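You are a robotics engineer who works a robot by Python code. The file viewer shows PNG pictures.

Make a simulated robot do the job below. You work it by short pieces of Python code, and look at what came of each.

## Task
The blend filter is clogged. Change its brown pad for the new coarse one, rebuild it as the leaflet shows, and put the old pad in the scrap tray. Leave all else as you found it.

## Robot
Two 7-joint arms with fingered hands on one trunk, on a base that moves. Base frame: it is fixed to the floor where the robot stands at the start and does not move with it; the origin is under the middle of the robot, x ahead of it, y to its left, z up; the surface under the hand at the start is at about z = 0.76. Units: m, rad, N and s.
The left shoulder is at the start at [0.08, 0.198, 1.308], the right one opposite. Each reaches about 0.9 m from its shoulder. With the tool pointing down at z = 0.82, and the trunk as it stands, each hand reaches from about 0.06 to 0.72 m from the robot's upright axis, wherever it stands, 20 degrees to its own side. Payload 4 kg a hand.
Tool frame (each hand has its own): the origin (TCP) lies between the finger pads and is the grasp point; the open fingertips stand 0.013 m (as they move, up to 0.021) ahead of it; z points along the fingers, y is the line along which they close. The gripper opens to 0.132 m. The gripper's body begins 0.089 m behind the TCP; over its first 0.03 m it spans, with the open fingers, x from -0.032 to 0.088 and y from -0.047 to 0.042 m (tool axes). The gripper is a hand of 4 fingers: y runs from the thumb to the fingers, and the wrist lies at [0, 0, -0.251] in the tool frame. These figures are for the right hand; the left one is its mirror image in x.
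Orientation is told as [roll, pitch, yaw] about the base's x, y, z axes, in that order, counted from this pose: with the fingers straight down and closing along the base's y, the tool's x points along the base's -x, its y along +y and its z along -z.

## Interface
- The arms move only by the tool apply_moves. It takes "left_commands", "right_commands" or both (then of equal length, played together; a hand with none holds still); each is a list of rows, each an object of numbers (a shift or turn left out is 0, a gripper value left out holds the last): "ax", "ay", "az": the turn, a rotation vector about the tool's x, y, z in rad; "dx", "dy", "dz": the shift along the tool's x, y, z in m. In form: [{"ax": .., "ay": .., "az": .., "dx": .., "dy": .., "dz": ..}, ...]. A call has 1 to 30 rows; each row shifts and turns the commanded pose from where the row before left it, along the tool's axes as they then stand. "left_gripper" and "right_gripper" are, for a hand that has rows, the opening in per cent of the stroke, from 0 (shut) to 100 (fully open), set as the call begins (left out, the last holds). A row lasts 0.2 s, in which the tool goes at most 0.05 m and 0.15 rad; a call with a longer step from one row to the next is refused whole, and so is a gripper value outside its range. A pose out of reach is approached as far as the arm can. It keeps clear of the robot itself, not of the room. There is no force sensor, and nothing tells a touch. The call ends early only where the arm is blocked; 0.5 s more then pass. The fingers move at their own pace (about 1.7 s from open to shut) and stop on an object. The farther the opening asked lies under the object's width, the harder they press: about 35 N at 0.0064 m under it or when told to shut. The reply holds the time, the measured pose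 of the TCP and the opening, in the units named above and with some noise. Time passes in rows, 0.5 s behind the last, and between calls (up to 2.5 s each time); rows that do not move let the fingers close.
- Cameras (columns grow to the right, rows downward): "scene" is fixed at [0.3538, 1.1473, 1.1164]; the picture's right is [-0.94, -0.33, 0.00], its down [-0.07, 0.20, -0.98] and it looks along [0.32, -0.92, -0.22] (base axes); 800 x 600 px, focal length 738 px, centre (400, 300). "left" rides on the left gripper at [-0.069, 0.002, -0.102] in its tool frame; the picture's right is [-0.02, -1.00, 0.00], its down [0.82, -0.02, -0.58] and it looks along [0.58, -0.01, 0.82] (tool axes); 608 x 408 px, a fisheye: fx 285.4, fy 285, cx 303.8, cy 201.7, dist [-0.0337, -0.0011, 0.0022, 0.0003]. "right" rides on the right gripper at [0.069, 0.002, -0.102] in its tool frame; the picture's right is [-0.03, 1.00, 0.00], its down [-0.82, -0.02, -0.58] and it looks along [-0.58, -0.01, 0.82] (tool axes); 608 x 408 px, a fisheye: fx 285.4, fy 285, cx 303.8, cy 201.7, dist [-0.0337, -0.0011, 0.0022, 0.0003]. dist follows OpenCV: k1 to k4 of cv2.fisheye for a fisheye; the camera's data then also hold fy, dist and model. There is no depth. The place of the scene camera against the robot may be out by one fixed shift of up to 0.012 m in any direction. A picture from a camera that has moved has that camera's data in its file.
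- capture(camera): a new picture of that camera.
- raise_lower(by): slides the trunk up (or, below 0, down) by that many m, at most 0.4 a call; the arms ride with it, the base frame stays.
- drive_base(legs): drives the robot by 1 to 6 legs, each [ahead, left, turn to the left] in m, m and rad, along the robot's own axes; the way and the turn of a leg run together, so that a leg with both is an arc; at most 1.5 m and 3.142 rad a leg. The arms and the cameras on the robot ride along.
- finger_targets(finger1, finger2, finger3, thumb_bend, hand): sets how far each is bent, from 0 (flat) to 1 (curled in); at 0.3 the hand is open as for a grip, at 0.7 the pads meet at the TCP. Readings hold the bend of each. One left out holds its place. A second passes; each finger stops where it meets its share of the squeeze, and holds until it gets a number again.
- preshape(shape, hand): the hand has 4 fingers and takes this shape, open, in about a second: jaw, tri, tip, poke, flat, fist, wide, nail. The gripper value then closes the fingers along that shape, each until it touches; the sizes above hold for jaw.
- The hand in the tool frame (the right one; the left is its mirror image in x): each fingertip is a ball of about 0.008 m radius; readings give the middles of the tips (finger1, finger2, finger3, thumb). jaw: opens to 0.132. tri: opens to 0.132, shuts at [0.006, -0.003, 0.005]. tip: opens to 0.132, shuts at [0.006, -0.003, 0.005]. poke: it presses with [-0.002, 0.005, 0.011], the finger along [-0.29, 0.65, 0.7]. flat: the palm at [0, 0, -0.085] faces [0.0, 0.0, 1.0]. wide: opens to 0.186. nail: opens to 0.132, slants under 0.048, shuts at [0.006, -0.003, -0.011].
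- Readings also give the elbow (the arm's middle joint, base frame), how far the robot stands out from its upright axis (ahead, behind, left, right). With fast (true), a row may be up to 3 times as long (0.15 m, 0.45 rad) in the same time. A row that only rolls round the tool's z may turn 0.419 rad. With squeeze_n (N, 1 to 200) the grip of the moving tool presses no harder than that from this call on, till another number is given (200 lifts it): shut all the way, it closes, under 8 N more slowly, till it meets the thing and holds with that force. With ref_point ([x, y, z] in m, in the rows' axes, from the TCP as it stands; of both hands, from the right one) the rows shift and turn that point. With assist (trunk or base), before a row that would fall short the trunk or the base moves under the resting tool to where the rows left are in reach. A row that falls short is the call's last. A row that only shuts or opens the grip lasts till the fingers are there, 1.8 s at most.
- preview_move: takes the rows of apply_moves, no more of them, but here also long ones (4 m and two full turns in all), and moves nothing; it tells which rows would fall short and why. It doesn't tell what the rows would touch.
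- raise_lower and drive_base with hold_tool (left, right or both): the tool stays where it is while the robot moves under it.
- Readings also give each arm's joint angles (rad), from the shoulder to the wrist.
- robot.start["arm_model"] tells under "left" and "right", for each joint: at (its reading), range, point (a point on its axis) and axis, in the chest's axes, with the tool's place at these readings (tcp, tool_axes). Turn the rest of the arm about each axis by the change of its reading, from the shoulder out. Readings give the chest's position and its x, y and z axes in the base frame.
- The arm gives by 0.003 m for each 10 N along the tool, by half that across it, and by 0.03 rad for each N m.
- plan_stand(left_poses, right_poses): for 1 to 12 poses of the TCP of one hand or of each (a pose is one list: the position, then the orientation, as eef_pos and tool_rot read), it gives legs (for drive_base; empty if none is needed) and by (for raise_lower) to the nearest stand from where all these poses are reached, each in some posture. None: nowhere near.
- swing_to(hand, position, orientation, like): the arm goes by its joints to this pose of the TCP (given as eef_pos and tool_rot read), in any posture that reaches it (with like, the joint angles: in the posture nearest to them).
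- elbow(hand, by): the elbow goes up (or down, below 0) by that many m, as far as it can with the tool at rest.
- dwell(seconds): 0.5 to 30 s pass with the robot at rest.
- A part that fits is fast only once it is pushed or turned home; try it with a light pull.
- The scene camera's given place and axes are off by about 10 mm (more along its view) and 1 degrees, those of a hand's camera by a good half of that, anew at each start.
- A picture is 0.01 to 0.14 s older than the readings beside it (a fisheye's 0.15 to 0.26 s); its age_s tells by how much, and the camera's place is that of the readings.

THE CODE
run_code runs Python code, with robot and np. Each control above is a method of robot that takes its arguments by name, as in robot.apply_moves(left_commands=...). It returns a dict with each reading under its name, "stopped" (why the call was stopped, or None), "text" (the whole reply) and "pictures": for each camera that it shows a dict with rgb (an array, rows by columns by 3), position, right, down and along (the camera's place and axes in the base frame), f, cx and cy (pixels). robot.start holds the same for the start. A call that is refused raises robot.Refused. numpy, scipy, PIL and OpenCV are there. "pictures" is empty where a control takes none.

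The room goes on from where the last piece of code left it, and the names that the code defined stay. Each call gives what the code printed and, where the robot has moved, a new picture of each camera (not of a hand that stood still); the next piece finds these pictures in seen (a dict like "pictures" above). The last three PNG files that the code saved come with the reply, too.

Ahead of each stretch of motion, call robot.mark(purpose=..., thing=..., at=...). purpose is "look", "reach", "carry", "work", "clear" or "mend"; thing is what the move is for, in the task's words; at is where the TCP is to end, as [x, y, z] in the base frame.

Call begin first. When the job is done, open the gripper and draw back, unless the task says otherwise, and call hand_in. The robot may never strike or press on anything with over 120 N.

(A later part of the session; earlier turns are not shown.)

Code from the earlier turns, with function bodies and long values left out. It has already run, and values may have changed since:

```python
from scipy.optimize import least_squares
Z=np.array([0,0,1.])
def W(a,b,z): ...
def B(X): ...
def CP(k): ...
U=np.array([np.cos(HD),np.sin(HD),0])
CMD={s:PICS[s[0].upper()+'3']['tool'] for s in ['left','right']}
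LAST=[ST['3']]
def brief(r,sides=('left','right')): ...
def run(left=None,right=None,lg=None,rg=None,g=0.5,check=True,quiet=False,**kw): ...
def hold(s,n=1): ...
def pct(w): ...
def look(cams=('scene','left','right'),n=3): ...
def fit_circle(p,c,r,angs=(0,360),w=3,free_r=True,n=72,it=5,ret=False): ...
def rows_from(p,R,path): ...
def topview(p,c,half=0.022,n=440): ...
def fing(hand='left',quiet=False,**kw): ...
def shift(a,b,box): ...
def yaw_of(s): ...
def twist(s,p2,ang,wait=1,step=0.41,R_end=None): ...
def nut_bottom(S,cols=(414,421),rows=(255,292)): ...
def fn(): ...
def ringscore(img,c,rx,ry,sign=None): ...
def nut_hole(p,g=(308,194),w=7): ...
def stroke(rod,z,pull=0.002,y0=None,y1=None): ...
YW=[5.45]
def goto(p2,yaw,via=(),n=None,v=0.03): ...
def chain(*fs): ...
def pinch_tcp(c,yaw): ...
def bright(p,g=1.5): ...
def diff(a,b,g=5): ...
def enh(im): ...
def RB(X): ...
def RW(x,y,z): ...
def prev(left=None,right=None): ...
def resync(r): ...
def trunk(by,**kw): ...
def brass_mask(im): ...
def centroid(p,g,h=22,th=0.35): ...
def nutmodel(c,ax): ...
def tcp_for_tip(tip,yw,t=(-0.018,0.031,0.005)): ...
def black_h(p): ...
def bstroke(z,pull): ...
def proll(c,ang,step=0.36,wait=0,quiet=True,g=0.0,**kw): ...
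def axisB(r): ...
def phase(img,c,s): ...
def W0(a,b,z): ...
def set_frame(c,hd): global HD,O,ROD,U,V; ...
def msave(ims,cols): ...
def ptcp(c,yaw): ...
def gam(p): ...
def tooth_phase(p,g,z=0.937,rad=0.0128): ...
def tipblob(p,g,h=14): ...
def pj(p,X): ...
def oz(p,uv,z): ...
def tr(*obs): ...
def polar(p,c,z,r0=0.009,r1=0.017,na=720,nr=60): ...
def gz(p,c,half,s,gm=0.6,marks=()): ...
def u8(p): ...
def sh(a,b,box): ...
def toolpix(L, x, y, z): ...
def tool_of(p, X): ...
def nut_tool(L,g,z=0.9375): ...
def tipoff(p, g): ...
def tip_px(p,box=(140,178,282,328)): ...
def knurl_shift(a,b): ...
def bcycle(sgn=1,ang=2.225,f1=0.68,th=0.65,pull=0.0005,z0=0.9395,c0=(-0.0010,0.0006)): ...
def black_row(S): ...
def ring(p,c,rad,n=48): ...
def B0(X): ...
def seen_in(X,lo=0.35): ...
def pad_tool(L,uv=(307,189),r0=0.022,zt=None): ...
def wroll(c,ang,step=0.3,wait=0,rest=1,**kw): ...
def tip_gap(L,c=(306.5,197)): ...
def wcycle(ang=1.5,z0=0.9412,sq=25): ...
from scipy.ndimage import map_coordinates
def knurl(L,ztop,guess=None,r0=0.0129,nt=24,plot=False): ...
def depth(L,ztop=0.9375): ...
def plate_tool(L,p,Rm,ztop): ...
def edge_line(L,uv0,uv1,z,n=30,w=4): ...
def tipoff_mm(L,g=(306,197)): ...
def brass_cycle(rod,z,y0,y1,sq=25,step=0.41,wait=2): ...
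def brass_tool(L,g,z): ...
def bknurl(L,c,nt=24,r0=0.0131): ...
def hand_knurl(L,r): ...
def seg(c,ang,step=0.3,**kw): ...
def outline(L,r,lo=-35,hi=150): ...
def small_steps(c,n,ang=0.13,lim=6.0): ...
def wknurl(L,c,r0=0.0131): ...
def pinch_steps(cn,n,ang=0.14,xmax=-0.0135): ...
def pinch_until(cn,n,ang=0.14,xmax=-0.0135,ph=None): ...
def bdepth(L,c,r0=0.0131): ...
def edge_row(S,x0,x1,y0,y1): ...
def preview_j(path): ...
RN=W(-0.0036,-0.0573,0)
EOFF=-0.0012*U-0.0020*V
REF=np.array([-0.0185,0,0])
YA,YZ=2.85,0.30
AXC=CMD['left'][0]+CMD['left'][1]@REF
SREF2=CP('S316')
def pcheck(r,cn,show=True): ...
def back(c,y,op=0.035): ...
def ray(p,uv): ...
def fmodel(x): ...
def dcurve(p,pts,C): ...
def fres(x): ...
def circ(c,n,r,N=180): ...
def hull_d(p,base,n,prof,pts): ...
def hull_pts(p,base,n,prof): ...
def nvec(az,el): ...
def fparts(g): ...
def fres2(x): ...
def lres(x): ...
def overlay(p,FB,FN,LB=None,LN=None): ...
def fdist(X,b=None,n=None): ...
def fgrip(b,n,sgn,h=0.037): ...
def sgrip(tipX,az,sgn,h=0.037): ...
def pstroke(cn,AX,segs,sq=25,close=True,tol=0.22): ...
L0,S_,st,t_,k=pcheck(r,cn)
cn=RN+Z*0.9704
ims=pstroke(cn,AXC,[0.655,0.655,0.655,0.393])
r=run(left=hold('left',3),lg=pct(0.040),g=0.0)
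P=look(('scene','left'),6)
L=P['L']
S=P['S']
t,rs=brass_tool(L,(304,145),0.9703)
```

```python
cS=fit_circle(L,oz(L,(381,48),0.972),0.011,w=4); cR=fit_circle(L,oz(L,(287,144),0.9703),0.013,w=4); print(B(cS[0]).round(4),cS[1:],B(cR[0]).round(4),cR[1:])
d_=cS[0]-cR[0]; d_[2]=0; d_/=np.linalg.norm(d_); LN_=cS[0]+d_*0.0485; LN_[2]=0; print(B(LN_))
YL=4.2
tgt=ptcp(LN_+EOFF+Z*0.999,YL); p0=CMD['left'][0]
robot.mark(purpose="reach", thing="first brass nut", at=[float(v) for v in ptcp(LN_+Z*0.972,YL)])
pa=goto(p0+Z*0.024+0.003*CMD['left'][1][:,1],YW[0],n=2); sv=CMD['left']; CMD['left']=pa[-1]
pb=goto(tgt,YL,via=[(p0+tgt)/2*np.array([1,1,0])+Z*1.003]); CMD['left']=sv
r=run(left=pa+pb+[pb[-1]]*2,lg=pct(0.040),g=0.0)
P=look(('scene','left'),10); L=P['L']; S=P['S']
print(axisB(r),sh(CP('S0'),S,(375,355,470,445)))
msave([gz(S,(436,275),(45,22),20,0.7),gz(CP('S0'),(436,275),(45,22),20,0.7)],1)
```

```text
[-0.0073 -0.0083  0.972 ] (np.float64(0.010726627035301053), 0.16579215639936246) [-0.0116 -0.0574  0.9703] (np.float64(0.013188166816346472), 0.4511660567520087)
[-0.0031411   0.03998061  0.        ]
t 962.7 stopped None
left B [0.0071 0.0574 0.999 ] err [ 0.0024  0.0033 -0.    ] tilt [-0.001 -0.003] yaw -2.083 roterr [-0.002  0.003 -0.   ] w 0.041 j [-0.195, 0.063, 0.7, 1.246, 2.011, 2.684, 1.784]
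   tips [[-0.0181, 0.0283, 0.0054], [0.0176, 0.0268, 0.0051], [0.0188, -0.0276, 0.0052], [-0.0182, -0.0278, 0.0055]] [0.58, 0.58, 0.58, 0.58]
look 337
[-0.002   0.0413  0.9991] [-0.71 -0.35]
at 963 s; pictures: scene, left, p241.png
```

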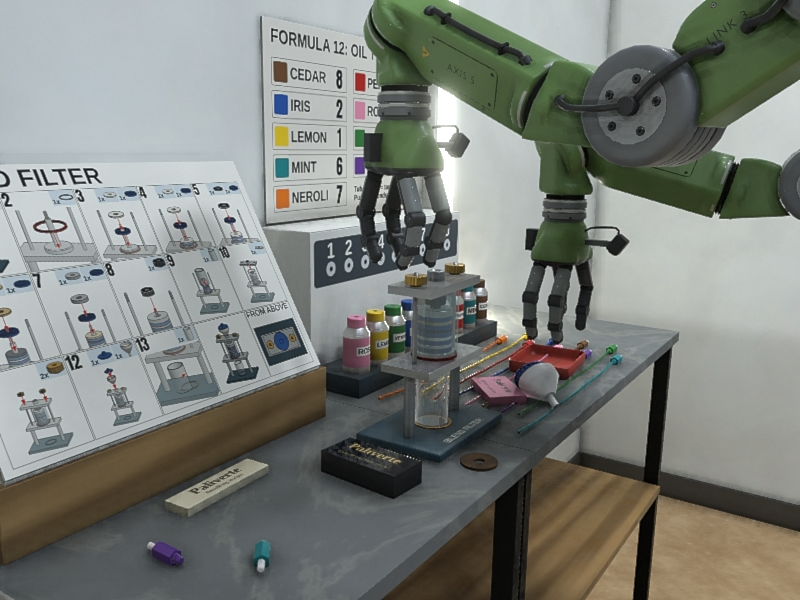

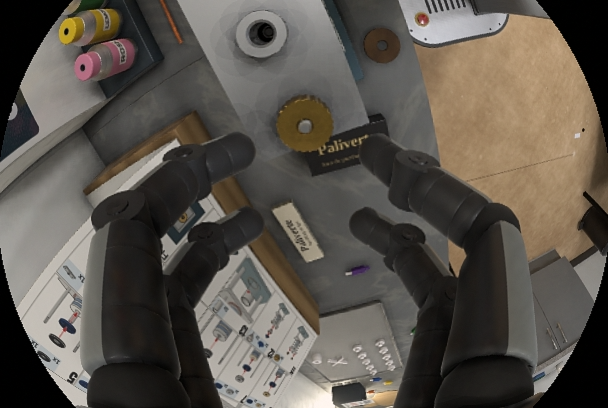

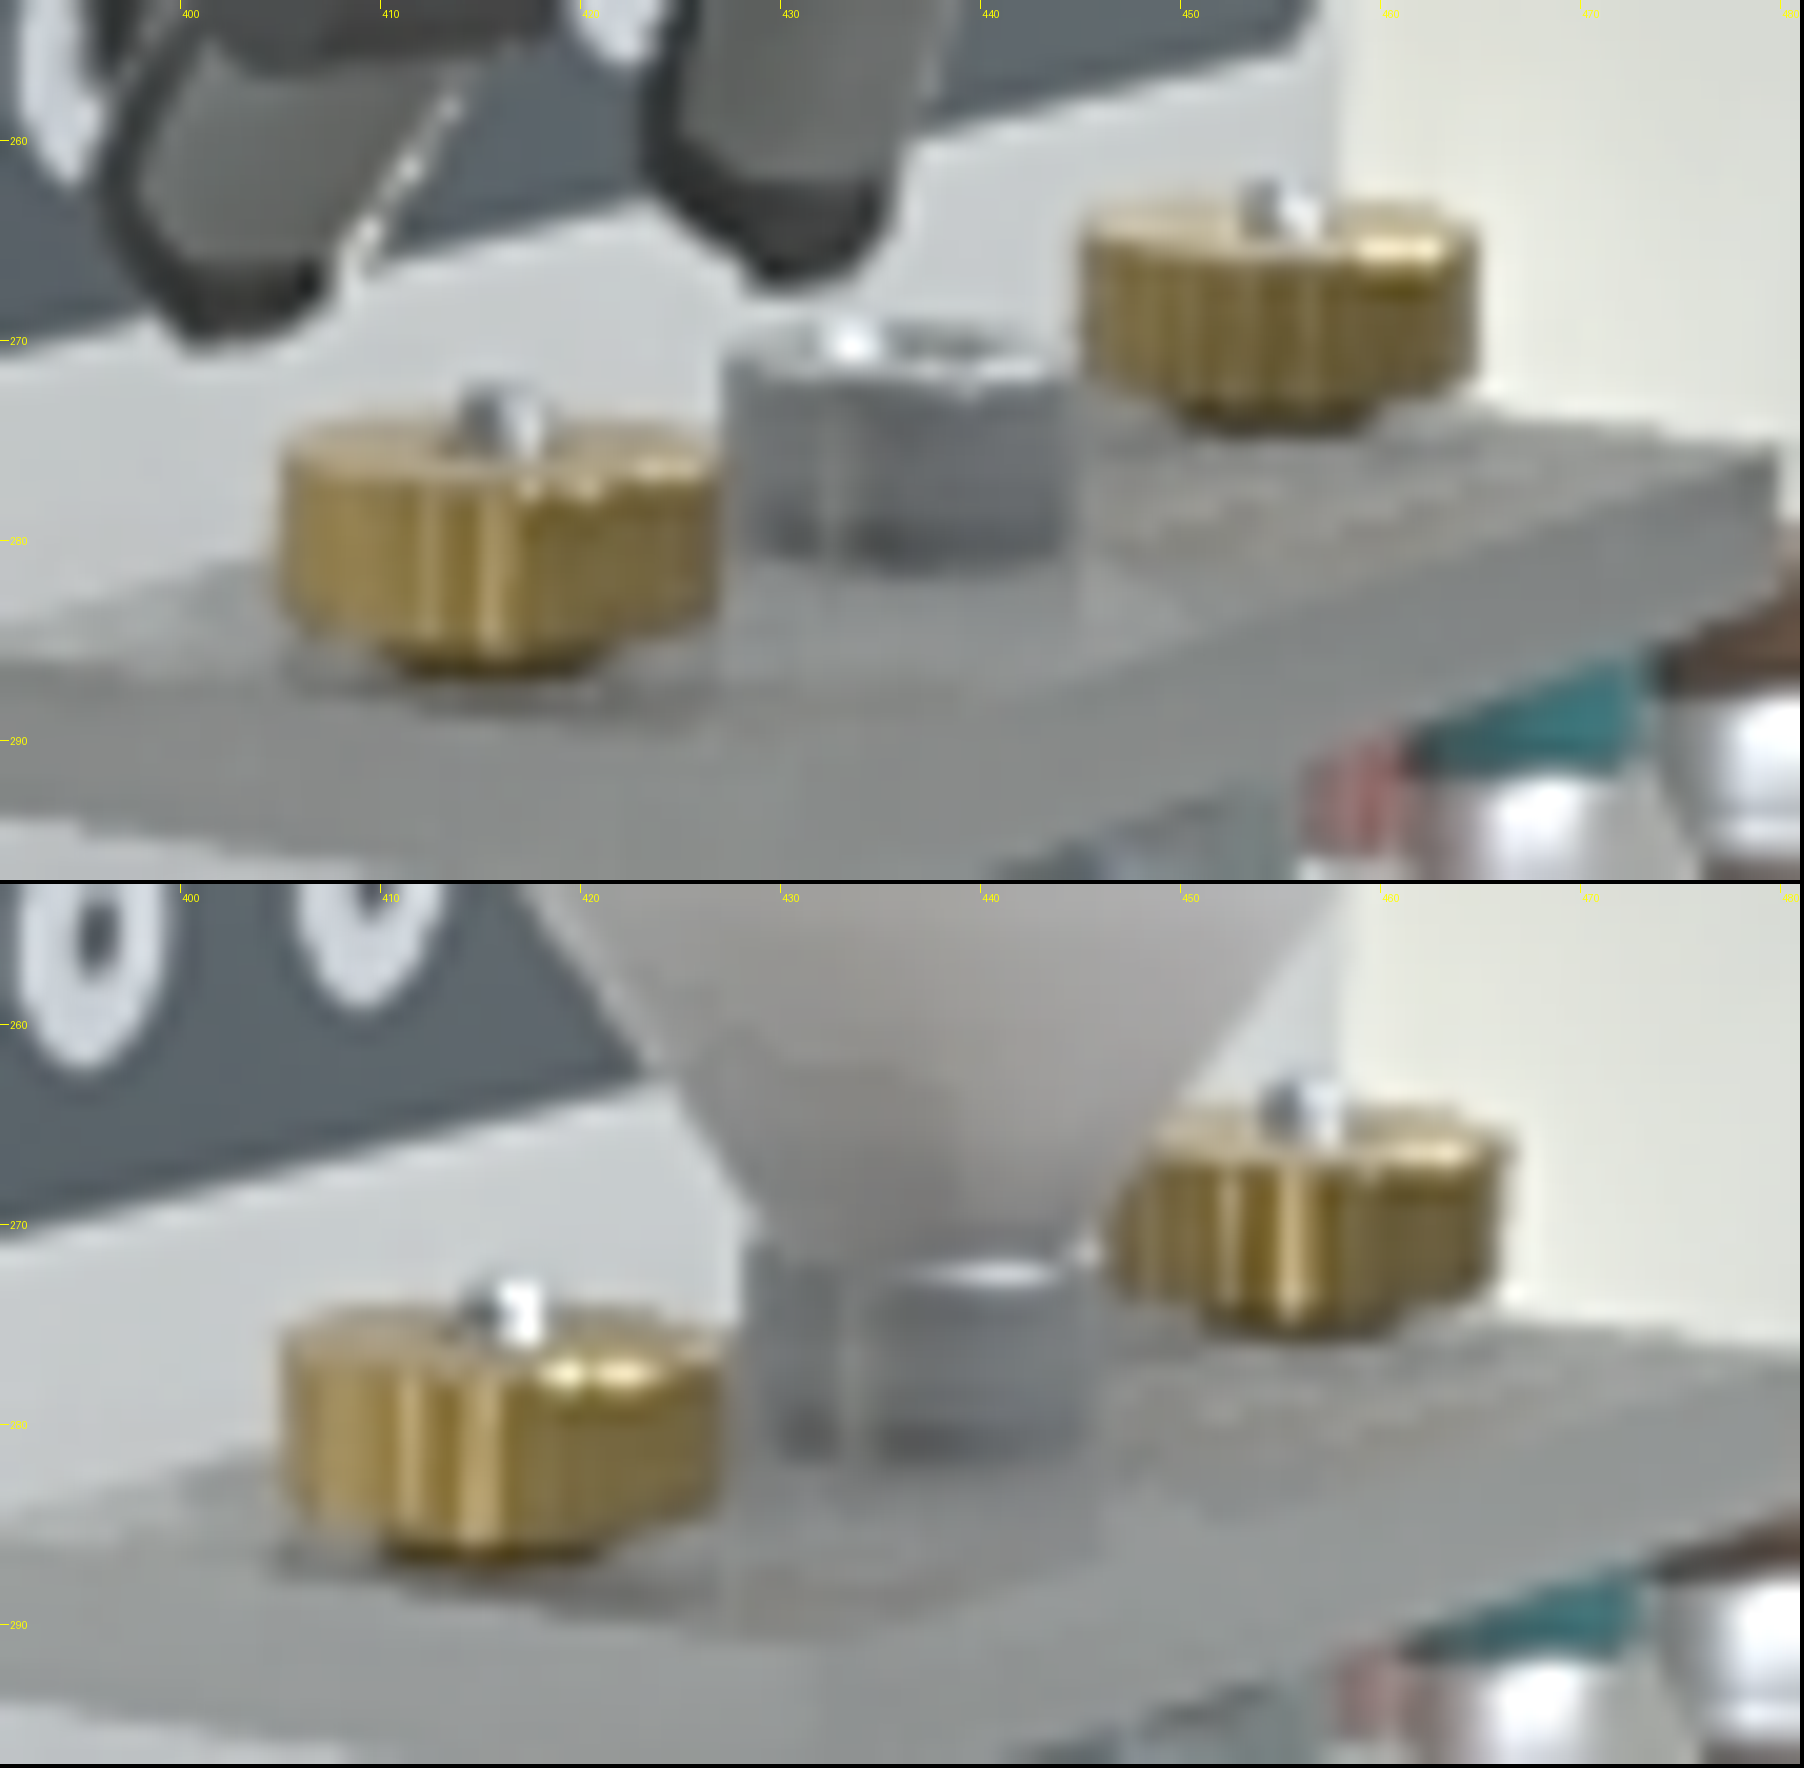

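```python
from scipy.ndimage import gaussian_filter
def align(A_,B_,box,chan='lum',g0=(0,0),sig=0.6,mask=None):
    def ch(p):
        x=np.asarray(p['rgb'],float); v=x.mean(2) if chan=='lum' else (x[...,0]-x[...,2])/(x.sum(2)+1)*300
        return gaussian_filter(v,sig)
    a,b=ch(A_),ch(B_); x0,y0,x1,y1=box; Y,X=np.mgrid[y0:y1,x0:x1]; Y=Y.ravel(); X=X.ravel()
    if mask is not None: k=mask(X,Y); X=X[k]; Y=Y[k]
    va=a[Y,X]; b=b[y0-12:y1+12,x0-12:x1+12]
    def f(d):
        vb=map_coordinates(b,[Y-y0+12+d[1],X-x0+12+d[0]],order=3); M=np.stack([vb,np.ones_like(vb)],1)
        return va-M@np.linalg.lstsq(M,va,rcond=None)[0]
    s=least_squares(f,g0,loss='soft_l1',f_scale=3,diff_step=None,x_scale=0.3); return s.x.round(2),round(float(np.std(s.fun)),1)
S00=CP('S0')
print('left nut chroma',align(S00,S,(402,271,426,290),'y'))
print('left nut bottom lum',align(S00,S,(403,283,426,290)))
print('left nut top lum',align(S00,S,(402,271,413,279)))
print('left tip',align(S00,S,(412,270,420,275)))
print('right nut chroma',align(S00,S,(451,261,469,279),'y',(-1,-1)))
print('right nut bottom lum',align(S00,S,(450,272,464,278),g0=(-1,-1)))
print('right tip',align(S00,S,(452,260,458,265),g0=(-1,-1)))
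print('plate near-left corner',align(S00,S,(384,282,398,298)))
print('plate far corner',align(S00,S,(470,272,486,279),g0=(-1,-1)))
print('socket',align(S00,S,(429,278,446,285),g0=(-1,-1)))
print('lower plate left corner',align(S00,S,(376,359,396,376)))
print('lower plate front corner',align(S00,S,(420,368,440,386)))
print('lower plate far corner',align(S00,S,(465,339,487,356),g0=(-1,-1)))
print('base left',align(S00,S,(352,430,372,448)),'base front',align(S00,S,(430,450,450,468)),'base right',align(S00,S,(490,408,508,426),g0=(-1,-1)))
msave([gz(S00,(432,365),(75,35),6,0.8),gz(S,(432,365),(75,35),6,0.8)],2)
```

```text
left nut chroma (array([-0.06, -0.31]), 4.7)
left nut bottom lum (array([ 0.24, -0.25]), 8.0)
left nut top lum (array([-0.07,  0.02]), 6.0)
left tip (array([ 0.49, -0.9 ]), 17.1)
right nut chroma (array([-1.41, -1.07]), 6.2)
right nut bottom lum (array([-1.31, -1.13]), 11.3)
right tip (array([-1.3 , -0.65]), 8.9)
plate near-left corner (array([-0.25, -0.14]), 2.6)
plate far corner (array([-1.37, -1.03]), 3.4)
socket (array([-0.44, -0.88]), 3.4)
lower plate left corner (array([ 0.15, -0.6 ]), 5.8)
lower plate front corner (array([ 0.27, -0.46]), 8.9)
lower plate far corner (array([-0.02, -0.35]), 16.3)
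base left (array([-0.12,  0.09]), 8.0) base front (array([ 0.18, -0.99]), 5.9) base right (array([-1.06, -0.34]), 10.6)
at 963 s; pictures: p242.png
```

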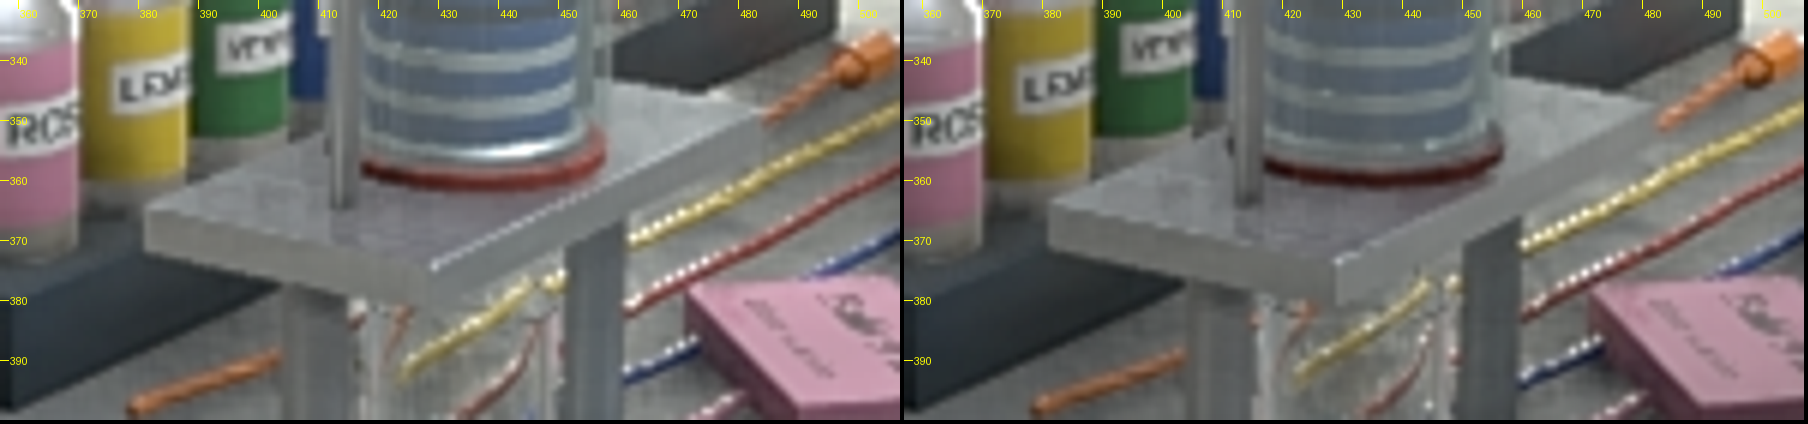

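```python
t,rs=brass_tool(L,(305,125),0.9697); print(t.round(4),B(rs[0]).round(4),rs[1:])
p,R=CMD['left']; dxy=R@np.array([t[0]+0.0182,t[1],0]); c=p+dxy; c[2]=0.9715
path=goto(c,YL,n=4)
r=run(left=path+[path[-1]],lg=pct(0.035),g=0.0)
P=look(('scene','left'),10); L=P['L']; S=P['S']
cnL=np.array([rs[0][0],rs[0][1],0.9697]); print(axisB(r),wknurl(L,cnL),tipoff_mm(L,(307,158)))
L333=CP('L333'); L322=CP('L322'); L318=CP('L318')
msave([gz(x,(307,158),(15,15),14,0.8) for x in (L318,L322,L333,L)],4)
```

```text
[-0.0206  0.0013  0.0292] [-0.0025  0.0398  0.9697] (np.float64(0.013286112588477719), 0.4195845412082668)
t 963.9 stopped None
left B [0.0061 0.0533 0.972 ] err [0.0014 0.0019 0.0005] tilt [0.001 0.002] yaw -2.086 roterr [ 0.001 -0.002 -0.003] w 0.0348 j [-0.204, 0.075, 0.625, 1.265, 2.098, 2.573, 1.881]
   tips [[-0.0183, 0.0253, 0.0056], [0.0179, 0.0255, 0.0047], [0.0179, -0.0249, 0.0042], [-0.0183, -0.0254, 0.0045]] [0.6, 0.6, 0.6, 0.6]
look 338
[-0.0031  0.0372  0.972 ] ([0.77, 0.14, 0.86, 0.14], array([-0.0178,  0.0005,  0.0022])) (array([307.8, 157.5]), -4.06)
at 964 s; pictures: scene, left, p243.png
```

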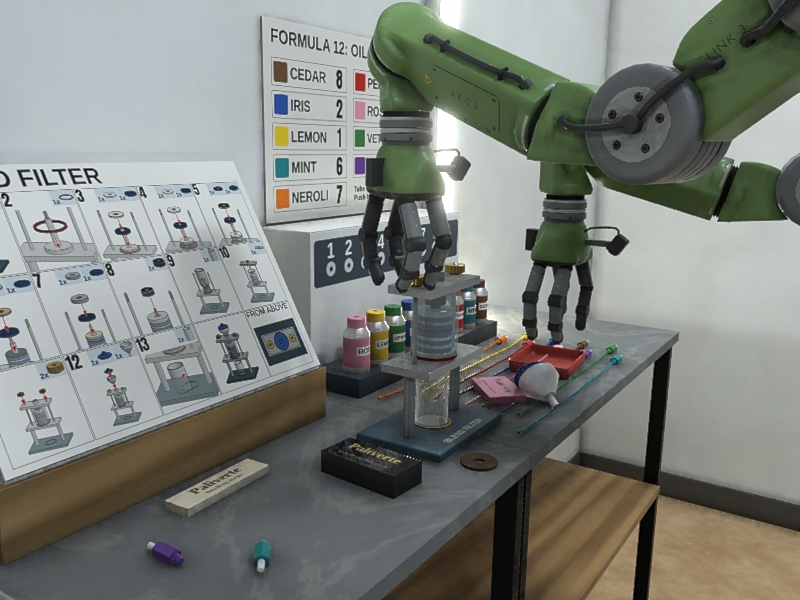

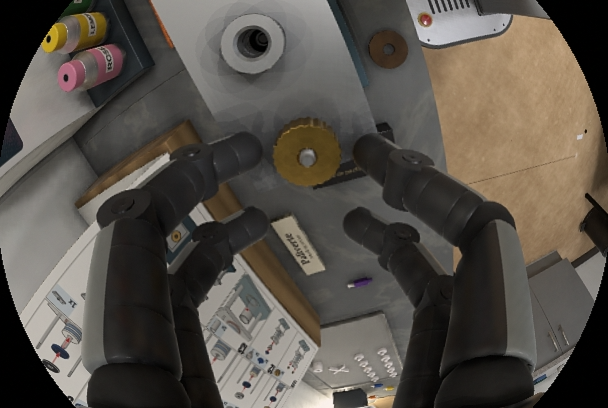

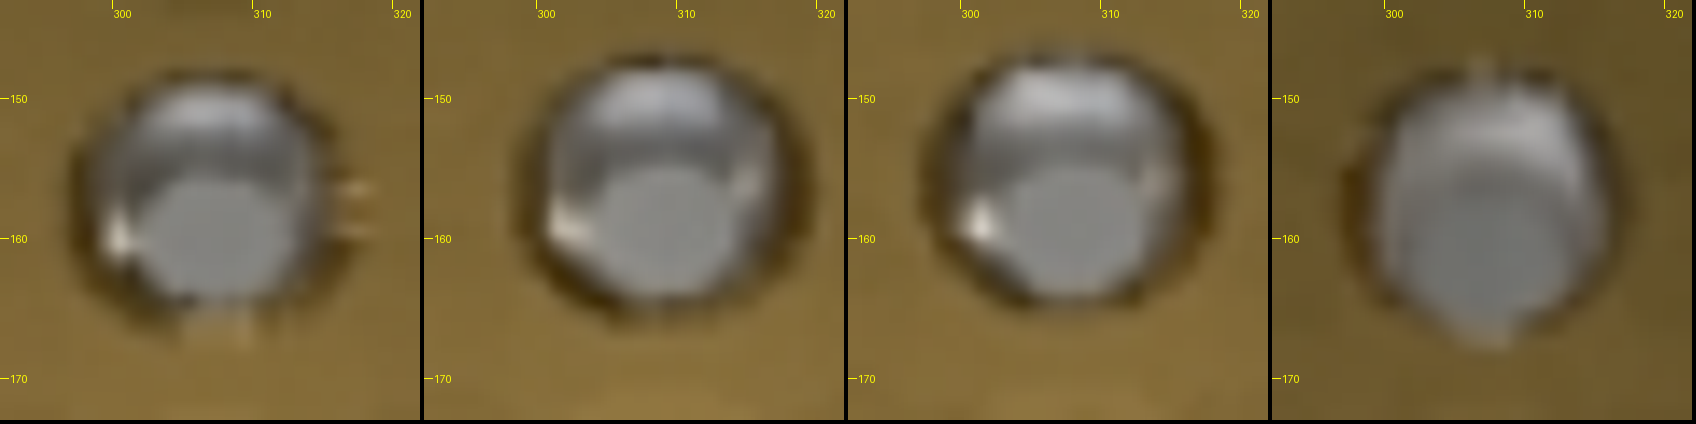

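```python
SREF2=CP('S337')
def edge2(S): return round(edge_row(S,467,477,270,280),2)
def pcheck(r,cn):
    P=look(('scene','left'),4); L=P['L']; S=P['S']; st=sh(SREF2,S,(375,355,470,445)); k,t_=wknurl(L,cn)
    print(r['t'],'yaw',round(YW[0],2),'knurl',k,'tool',t_,'stand',st,'axis',axisB(r),'tips',r['left_fingertips'][0][1],r['left_fingertips'][3][1],'j7',r['left_joint angles'][6],'edge',edge2(S))
    return L,S,st,t_,k
def psteps(cn,AX,segs,sq=40,close=True,tol=0.2,nslow=2,dx=0.0025):
    """segs: signed angles, >0 counter-clockwise"""
    ims=[]; slow=0
    if close:
        p,R=CMD['left']; p=AX-R@REF
        r=run(left=[(p,R)]*4,lg=pct(0.011),squeeze_n=sq,g=0.0,quiet=True)
    else: r=LAST[0]
    L0,S_,st,t0_,k=pcheck(r,cn); ims.append(gz(L0,(306,160),(50,45),3,0.7)); ph=(k[0],k[2])
    for a in segs:
        r=proll(AX,a,step=0.148)
        L1,S_,st,t_,k=pcheck(r,cn); ims.append(gz(L1,(306,160),(50,45),3,0.7))
        lag=[round((-np.sign(a)*((k[j]-ph[i])-a/0.2618)+0.25)%1-0.25,2) for i,j in ((0,0),(1,2))]; ph=(k[0],k[2]); print('   lag in teeth',lag,'of',round(abs(a)/0.2618,2))
        slow=slow+1 if np.mean(lag)>tol else 0
        if np.abs(st).max()>0.25 or abs(t_[0]+0.0184)>dx+0.0005 or slow>=nslow: print('stop'); break
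    return ims
print(edge2(SREF2),edge2(S))
AXL=CMD['left'][0]+CMD['left'][1]@REF+CMD['left'][1][:,0]*0.0005-Z*0.0005
robot.mark(purpose="work", thing="first brass nut", at=[float(v) for v in ptcp(AXL,5.3)])
ims=psteps(cnL,AXL,[0.12]*4)
msave(ims,5)
```

```text
275.05 275.28
look 339
965.1 yaw 4.2 knurl [0.77, 0.19, 0.81, 0.15] tool [-0.0184  0.0009  0.0013] stand [ 0.   -0.01] axis [-0.0038  0.0377  0.9712] tips 0.0182 -0.0159 j7 1.883 edge 275.26
look 340
965.7 yaw 4.32 knurl [0.02, 0.11, 0.22, 0.13] tool [-0.0187  0.0009  0.0007] stand [-0.01 -0.01] axis [-0.0042  0.0375  0.9708] tips 0.0182 -0.0159 j7 1.988 edge 275.33
   lag in teeth [np.float64(0.21), np.float64(0.05)] of 0.46
look 341
966.3 yaw 4.44 knurl [0.75, 0.07, 0.73, 0.12] tool [-0.0185  0.001   0.001 ] stand [-0.01 -0.01] axis [-0.0037  0.0378  0.9712] tips 0.0182 -0.0159 j7 2.091 edge 275.39
   lag in teeth [np.float64(0.73), np.float64(-0.05)] of 0.46
look 342
966.9 yaw 4.56 knurl [0.23, 0.13, 0.19, 0.13] tool [-0.0177  0.0008  0.0018] stand [-0.01 -0.01] axis [-0.0033  0.0363  0.9716] tips 0.0182 -0.0159 j7 2.201 edge 275.43
   lag in teeth [np.float64(-0.02), np.float64(-0.0)] of 0.46
look 343
967.4 yaw 4.68 knurl [0.68, 0.13, 0.64, 0.13] tool [-0.0181  0.001   0.0015] stand [-0.01 -0.01] axis [-0.0037  0.038   0.9719] tips 0.0182 -0.0159 j7 2.302 edge 275.43
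   lag in teeth [np.float64(0.01), np.float64(0.01)] of 0.46
at 967 s; pictures: scene, left, p244.png
```

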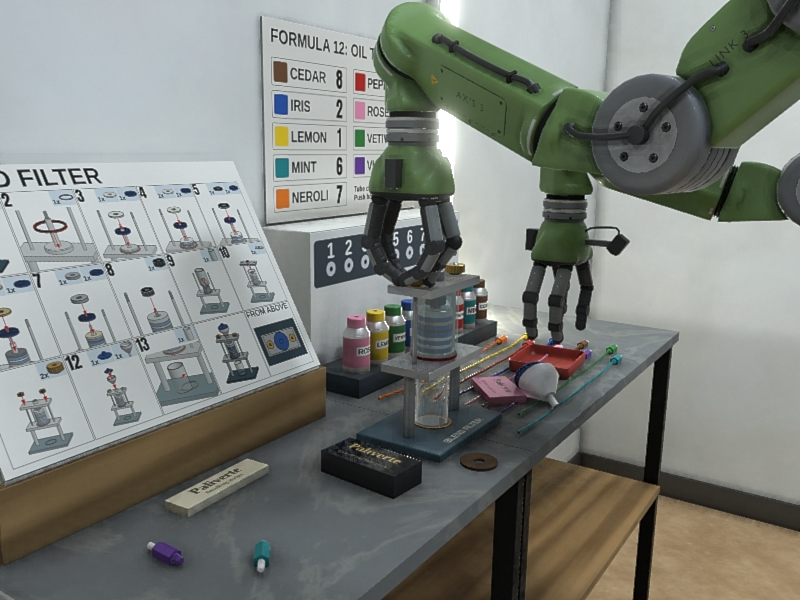

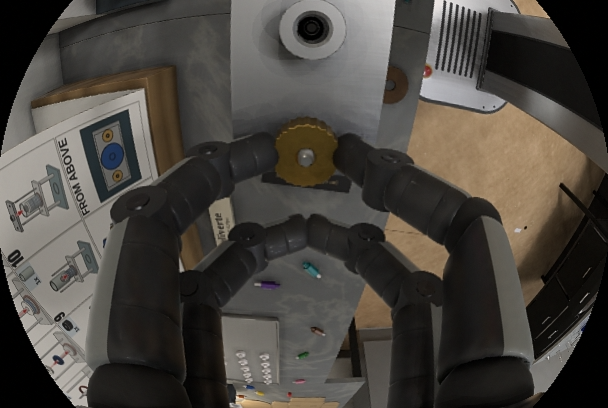

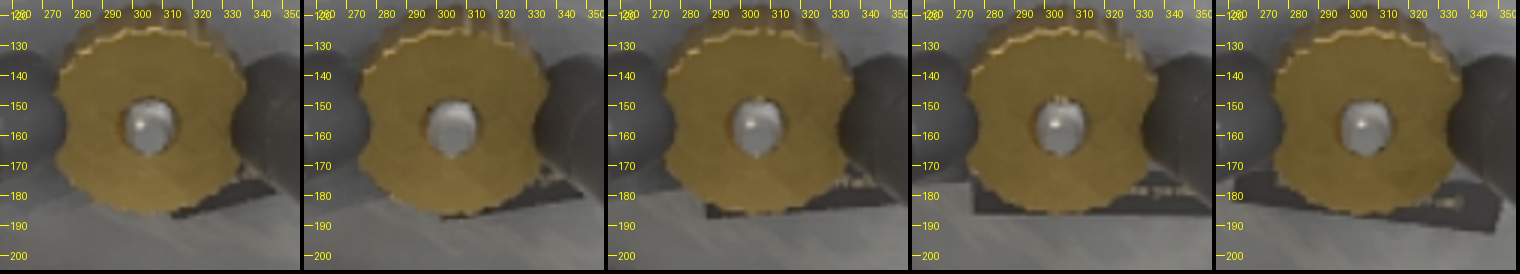

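```python
r=proll(AXL,0.55,step=0.148); L1,S_,st,t_,k=pcheck(r,cnL)
r=back(AXL,4.0); L1,S_,st,t_,k=pcheck(r,cnL)
```

```text
look 344
968.6 yaw 5.23 knurl [0.83, 0.28, 0.84, 0.14] tool [-0.0177  0.0012  0.0025] stand [-0.01 -0.01] axis [-0.0035  0.0369  0.9728] tips 0.0182 -0.0159 j7 2.793 edge 275.5
look 345
971.9 yaw 4.0 knurl [0.68, 0.31, 0.74, 0.14] tool [-0.0182  0.0004  0.0029] stand [-0.   -0.01] axis [-0.0027  0.0368  0.9728] tips 0.0257 -0.0257 j7 1.707 edge 275.36
at 972 s; pictures: scene, left
```

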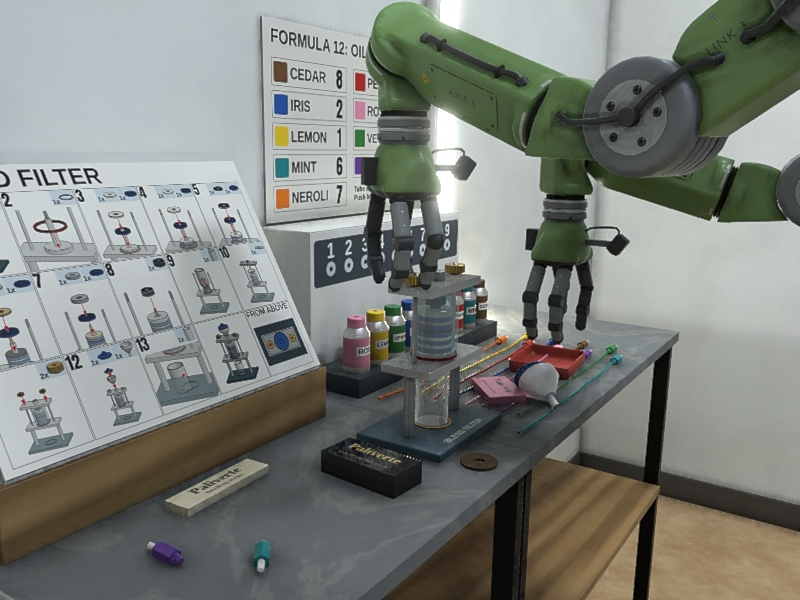

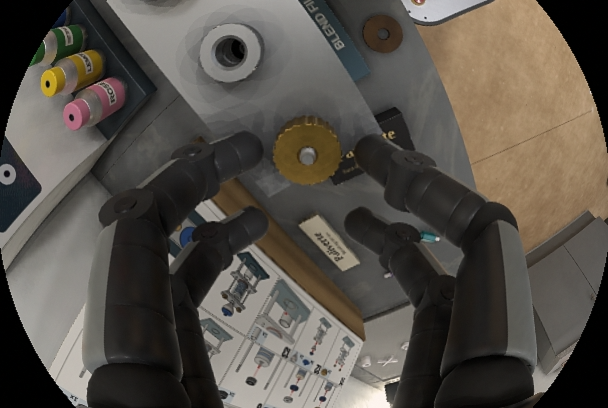

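```python
S345=CP('S345')
p,R=CMD['left']; AXL=AXL-Z*0.0004
r=run(left=[(AXL-R@REF,R)]*4,lg=pct(0.011),squeeze_n=30,g=0.0,quiet=True); L1,Sa_,st,t_,k=pcheck(r,cnL)
r=proll(AXL,0.6,step=0.148); L1,Sb_,st,t_,k=pcheck(r,cnL)
r=proll(AXL,0.6,step=0.148); L1,Sc_,st,t_,k=pcheck(r,cnL)
for nm in ['S337','S338','S339','S343','S344','S345','S346','S347','S348']:
    X=CP(nm); print(nm,'far corner',align(SREF2,X,(468,271,483,278)),'side edge',align(SREF2,X,(462,281,480,291)),'right nut',align(SREF2,X,(451,260,467,272),'y'),edge2(X))
msave([gz(CP(nm),(462,275),(22,18),14,0.7) for nm in ('S337','S345','S348')],3)
```

```text
look 346
973.3 yaw 4.0 knurl [0.68, 0.19, 0.64, 0.14] tool [-0.0177  0.0005  0.002 ] stand [-0.   -0.01] axis [-0.003   0.0373  0.9725] tips 0.018 -0.0169 j7 1.714 edge 275.43
look 347
974.7 yaw 4.6 knurl [0.86, 0.16, 0.88, 0.12] tool [-0.0177  0.0007  0.0017] stand [-0.   -0.01] axis [-0.0025  0.0368  0.972 ] tips 0.018 -0.0169 j7 2.244 edge 275.41
look 348
976.0 yaw 5.2 knurl [0.12, 0.23, 0.11, 0.16] tool [-0.0183  0.0005  0.0013] stand [-0.01 -0.01] axis [-0.0027  0.0368  0.971 ] tips 0.018 -0.0169 j7 2.779 edge 275.43
S337 far corner (array([0., 0.]), 0.0) side edge (array([0., 0.]), 0.0) right nut (array([0., 0.]), 0.0) 275.05
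S338 far corner (array([-0.19,  0.25]), 3.6) side edge (array([0.01, 0.03]), 1.7) right nut (array([-0.02, -0.03]), 0.9) 275.28
S339 far corner (array([-0.03,  0.25]), 3.1) side edge (array([0.05, 0.05]), 1.7) right nut (array([-0.02, -0.04]), 0.9) 275.26
S343 far corner (array([-0.39,  0.37]), 4.0) side edge (array([-0.09,  0.03]), 1.9) right nut (array([-0.02,  0.  ]), 1.3) 275.43
S344 far corner (array([-0.4 ,  0.45]), 4.3) side edge (array([-0.07,  0.01]), 2.3) right nut (array([0.04, 0.03]), 6.2) 275.5
S345 far corner (array([0.47, 0.43]), 3.5) side edge (array([0.02, 0.11]), 3.3) right nut (array([ 0.  , -0.04]), 0.9) 275.36
S346 far corner (array([0.21, 0.41]), 3.8) side edge (array([-0.02,  0.1 ]), 3.5) right nut (array([-0.  , -0.03]), 0.7) 275.43
S347 far corner (array([0.16, 0.43]), 3.8) side edge (array([-0.03,  0.11]), 3.5) right nut (array([-0.03, -0.  ]), 0.9) 275.41
S348 far corner (array([0.01, 0.46]), 3.5) side edge (array([-0.01,  0.1 ]), 3.5) right nut (array([-0.04,  0.01]), 1.9) 275.43
at 976 s; pictures: scene, left, p245.png
```

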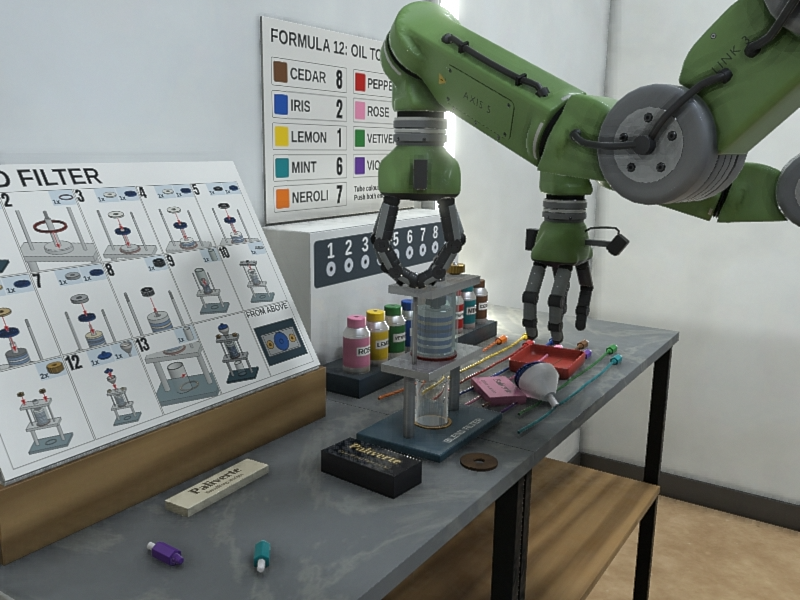

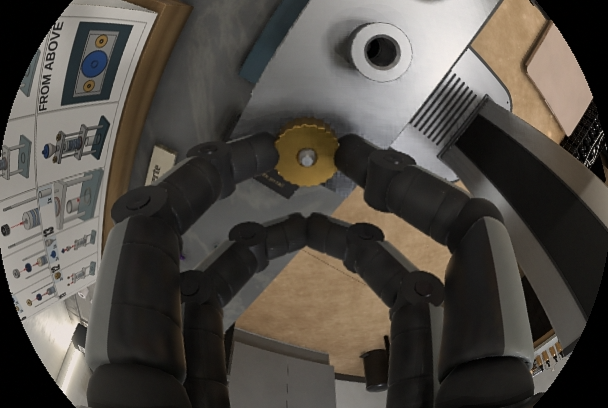

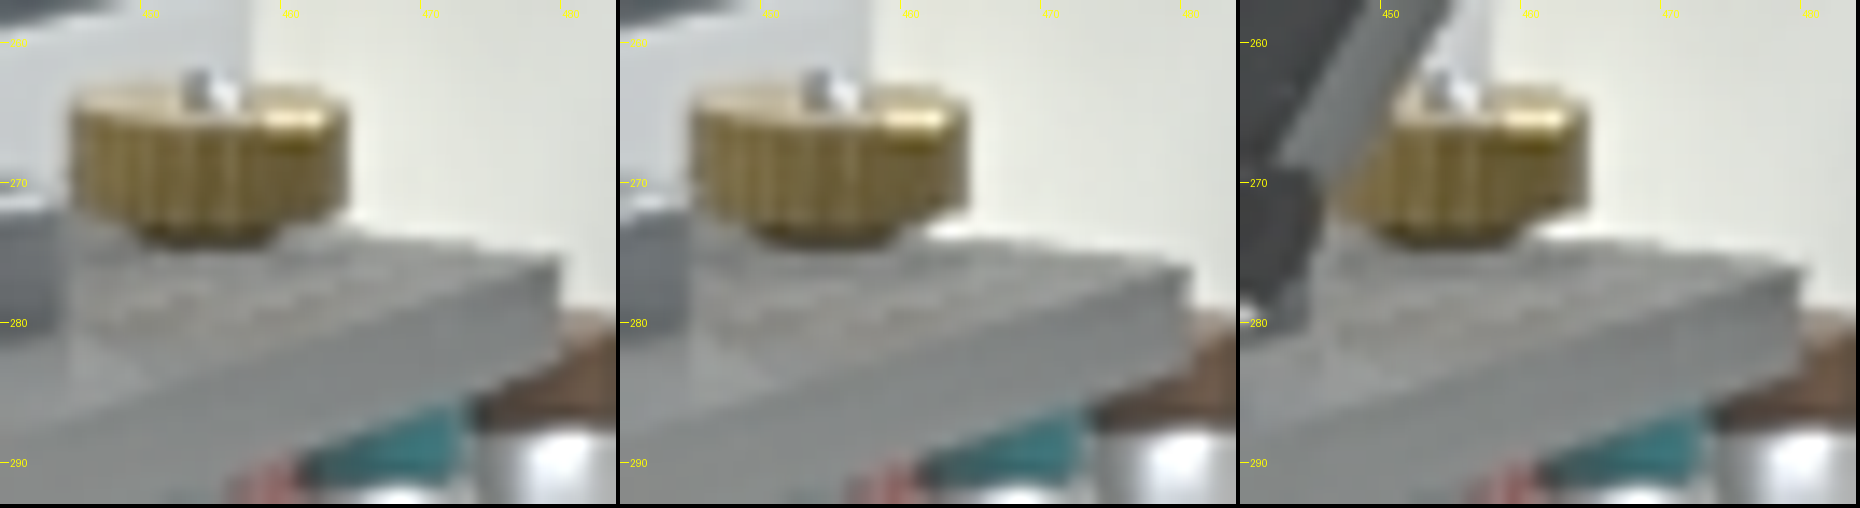

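```python
r=proll(AXL,-1.0,step=0.148); L1,Sb_,st,t_,k=pcheck(r,cnL)
print(align(SREF2,Sb_,(468,271,483,278)))
RN=W(-0.0113,-0.0574,0); p0=CMD['left'][0]; tgt=ptcp(RN+EOFF+Z*0.999,YA)
robot.mark(purpose="reach", thing="second brass nut", at=[float(v) for v in ptcp(RN+Z*0.972,YA)])
pa=hold('left',1)+goto(p0+Z*0.024,YW[0],n=2); sv=CMD['left']; CMD['left']=pa[-1]
pb=goto(tgt,YA,via=[(p0+tgt)/2*np.array([1,1,0])+Z*1.003]); CMD['left']=sv
r=run(left=pa+pb+[pb[-1]]*2,lg=pct(0.037),g=0.0)
P=look(('scene','left'),6); L=P['L']; S=P['S']
print(sh(SREF2,S,(375,355,470,445)))
t,rs=brass_tool(L,pj(L,RN+Z*0.9703),0.9703); print(t.round(4),B(rs[0]).round(4),rs[1:])
print('left nut',align(S00,S,(402,271,426,290),'y'),'right nut',align(S00,S,(451,261,469,279),'y',(-1,-1)),'near corner',align(S00,S,(384,282,398,298)),'far',align(S00,S,(470,272,486,279),g0=(-1,-1)))
```

```text
look 349
977.7 yaw 4.2 knurl [0.38, 0.14, 0.36, 0.12] tool [-0.0181  0.0004  0.0016] stand [-0.01 -0.01] axis [-0.0027  0.0366  0.9716] tips 0.018 -0.0169 j7 1.876 edge 275.42
(array([0.21, 0.45]), 3.7)
t 981.6 stopped None
left B [ 0.0082 -0.0632  0.9994] err [0.003  0.0015 0.0004] tilt [-0.001  0.002] yaw 2.85 roterr [ 0.    -0.002 -0.   ] w 0.0377 j [-0.431, 0.187, 0.808, 0.913, 2.196, 2.449, 0.853]
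   tips [[-0.0182, 0.0257, 0.0049], [0.018, 0.0267, 0.0054], [0.0178, -0.0261, 0.0046], [-0.018, -0.0255, 0.0046]] [0.59, 0.59, 0.59, 0.58]
look 350
[ 0.01 -0.01]
[-0.0208  0.0005  0.0289] [-0.011  -0.0568  0.9703] (np.float64(0.01310716946067911), 0.27758816731539415)
left nut (array([-0.25, -0.35]), 4.5) right nut (array([-1.46, -1.05]), 6.2) near corner (array([-0.23, -0.57]), 4.0) far (array([-0.94, -0.53]), 3.9)
at 982 s; pictures: scene, left
```

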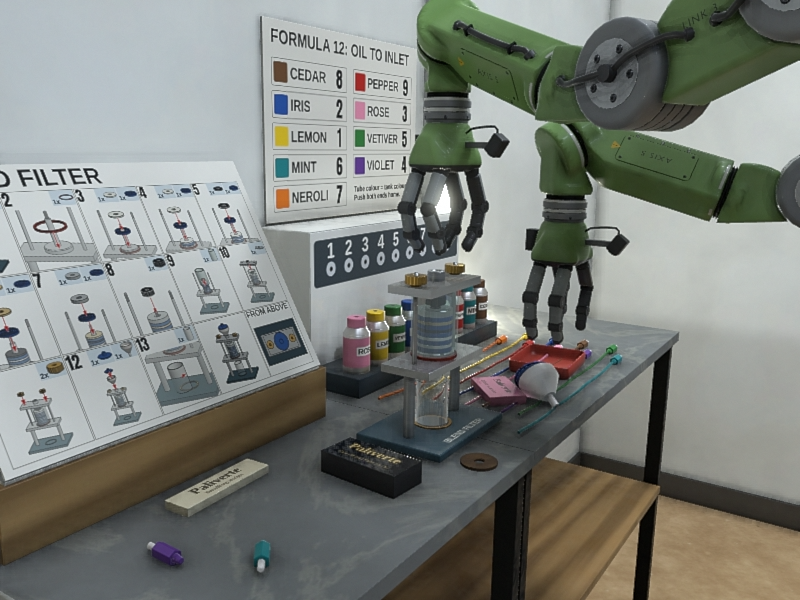

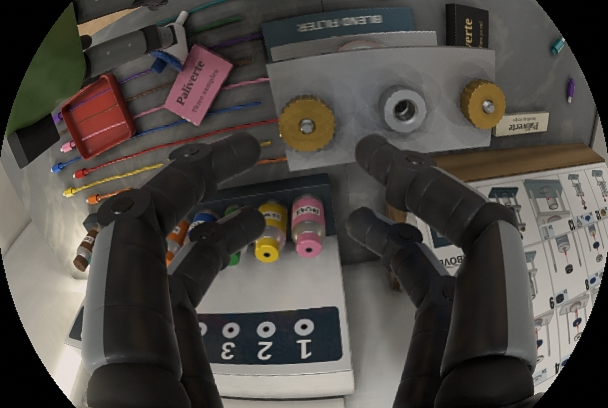

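```python
p,R=CMD['left']; dxy=R@np.array([t[0]+0.0186,t[1],0]); c=p+dxy*0.7; c[2]=0.9713
path=goto(c,YA,n=4)
r=run(left=path+[path[-1]],g=0.0,quiet=True)
cn=np.array([rs[0][0],rs[0][1],0.9702])
L1,S_,st,t_,k=pcheck(r,cn)
p,R=CMD['left']; AXC=p+R@REF+R@np.array([t_[0]+0.0184,t_[1]*0.5,0])*0.8
robot.mark(purpose="work", thing="second brass nut", at=[float(v) for v in ptcp(AXC,YZ)])
ims=psteps(cn,AXC,[-0.655,-0.655,-0.655,-0.393],sq=30,nslow=1,tol=0.25)
msave(ims,5)
```

```text
look 351
982.7 yaw 2.85 knurl [0.54, 0.04, 0.12, 0.15] tool [-0.0187  0.0002  0.0017] stand [ 0.   -0.01] axis [-0.0132 -0.0579  0.972 ] tips 0.0257 -0.0255 j7 0.904 edge 275.46
look 352
984.3 yaw 2.85 knurl [0.07, 0.3, 0.09, 0.17] tool [-0.0162  0.0001 -0.0002] stand [-0.01 -0.01] axis [-0.0152 -0.0577  0.9705] tips 0.0173 -0.0163 j7 0.908 edge 276.02
look 353
985.8 yaw 2.2 knurl [0.67, 0.24, 0.6, 0.11] tool [-0.0158 -0.0002  0.0006] stand [ 0.01 -0.01] axis [-0.013  -0.0566  0.9711] tips 0.0173 -0.0163 j7 0.305 edge 273.4
   lag in teeth [np.float64(0.1), np.float64(0.01)] of 2.5
look 354
987.3 yaw 1.54 knurl [0.16, 0.17, 0.2, 0.15] tool [-0.0161 -0.0002  0.0009] stand [ 0.   -0.01] axis [-0.0114 -0.0555  0.9712] tips 0.0173 -0.0163 j7 -0.302 edge 275.54
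   lag in teeth [np.float64(-0.01), np.float64(0.1)] of 2.5
look 355
988.8 yaw 0.89 knurl [0.7, 0.24, 0.79, 0.09] tool [-0.0159 -0.0002  0.0007] stand [-0.  0.] axis [-0.0102 -0.0561  0.9713] tips 0.0173 -0.0163 j7 -0.937 edge 275.03
   lag in teeth [np.float64(0.04), np.float64(0.09)] of 2.5
look 356
989.9 yaw 0.49 knurl [0.13, 0.21, 0.16, 0.12] tool [-0.0159 -0.0001  0.0006] stand [-0. -0.] axis [-0.0098 -0.0563  0.9712] tips 0.0173 -0.0163 j7 -1.314 edge 275.4
   lag in teeth [np.float64(-0.07), np.float64(-0.13)] of 1.5
at 990 s; pictures: scene, left, p246.png
```

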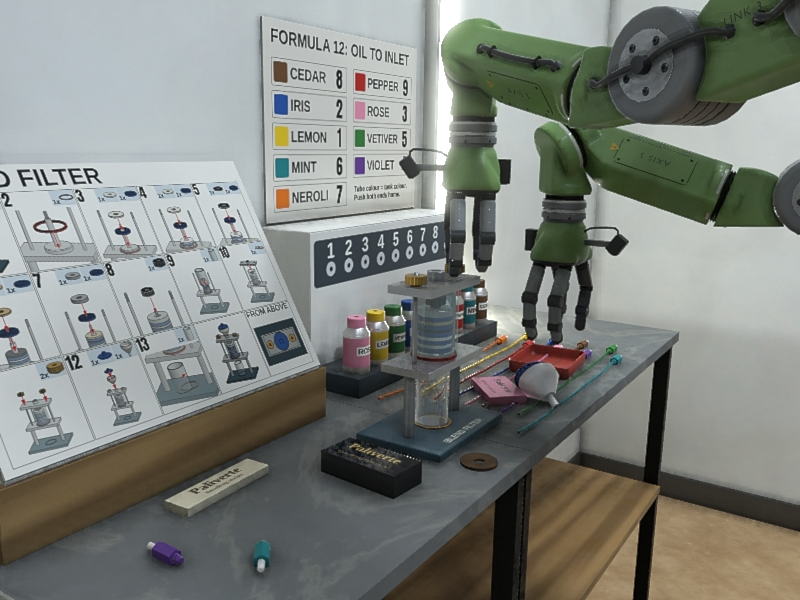

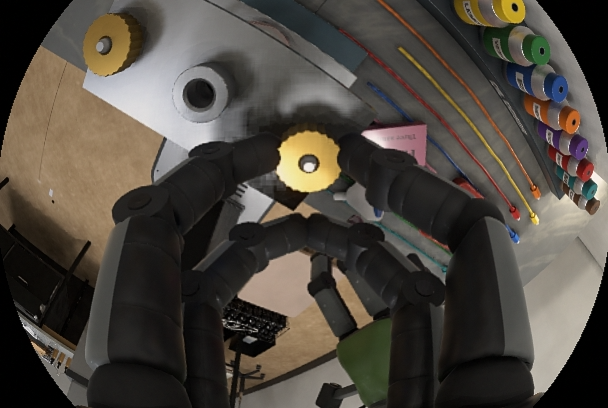

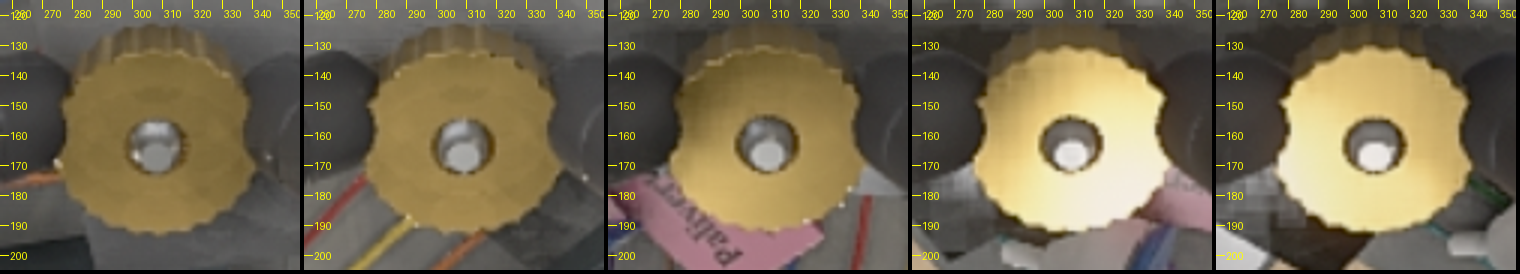

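```python
AXC=AXC+0.0010*U
r=back(AXC+Z*0.0003,YA,op=0.036)
cn=np.array([cn[0],cn[1],0.9699]); L1,S_,st,t_,k=pcheck(r,cn)
print(B(AXC),'right nut',align(S00,S_,(451,261,464,279),'y',(-1,-1)))
```

```text
look 357
994.7 yaw 2.85 knurl [0.17, 0.16, 0.21, 0.15] tool [-0.0181  0.0011  0.0011] stand [ 0.   -0.01] axis [-0.0125 -0.0567  0.9709] tips 0.0258 -0.0264 j7 0.902 edge 275.76
[-0.01332993 -0.05932055  0.9713    ] right nut (array([ 0.11, -0.81]), 7.7)
at 995 s; pictures: scene, left
```

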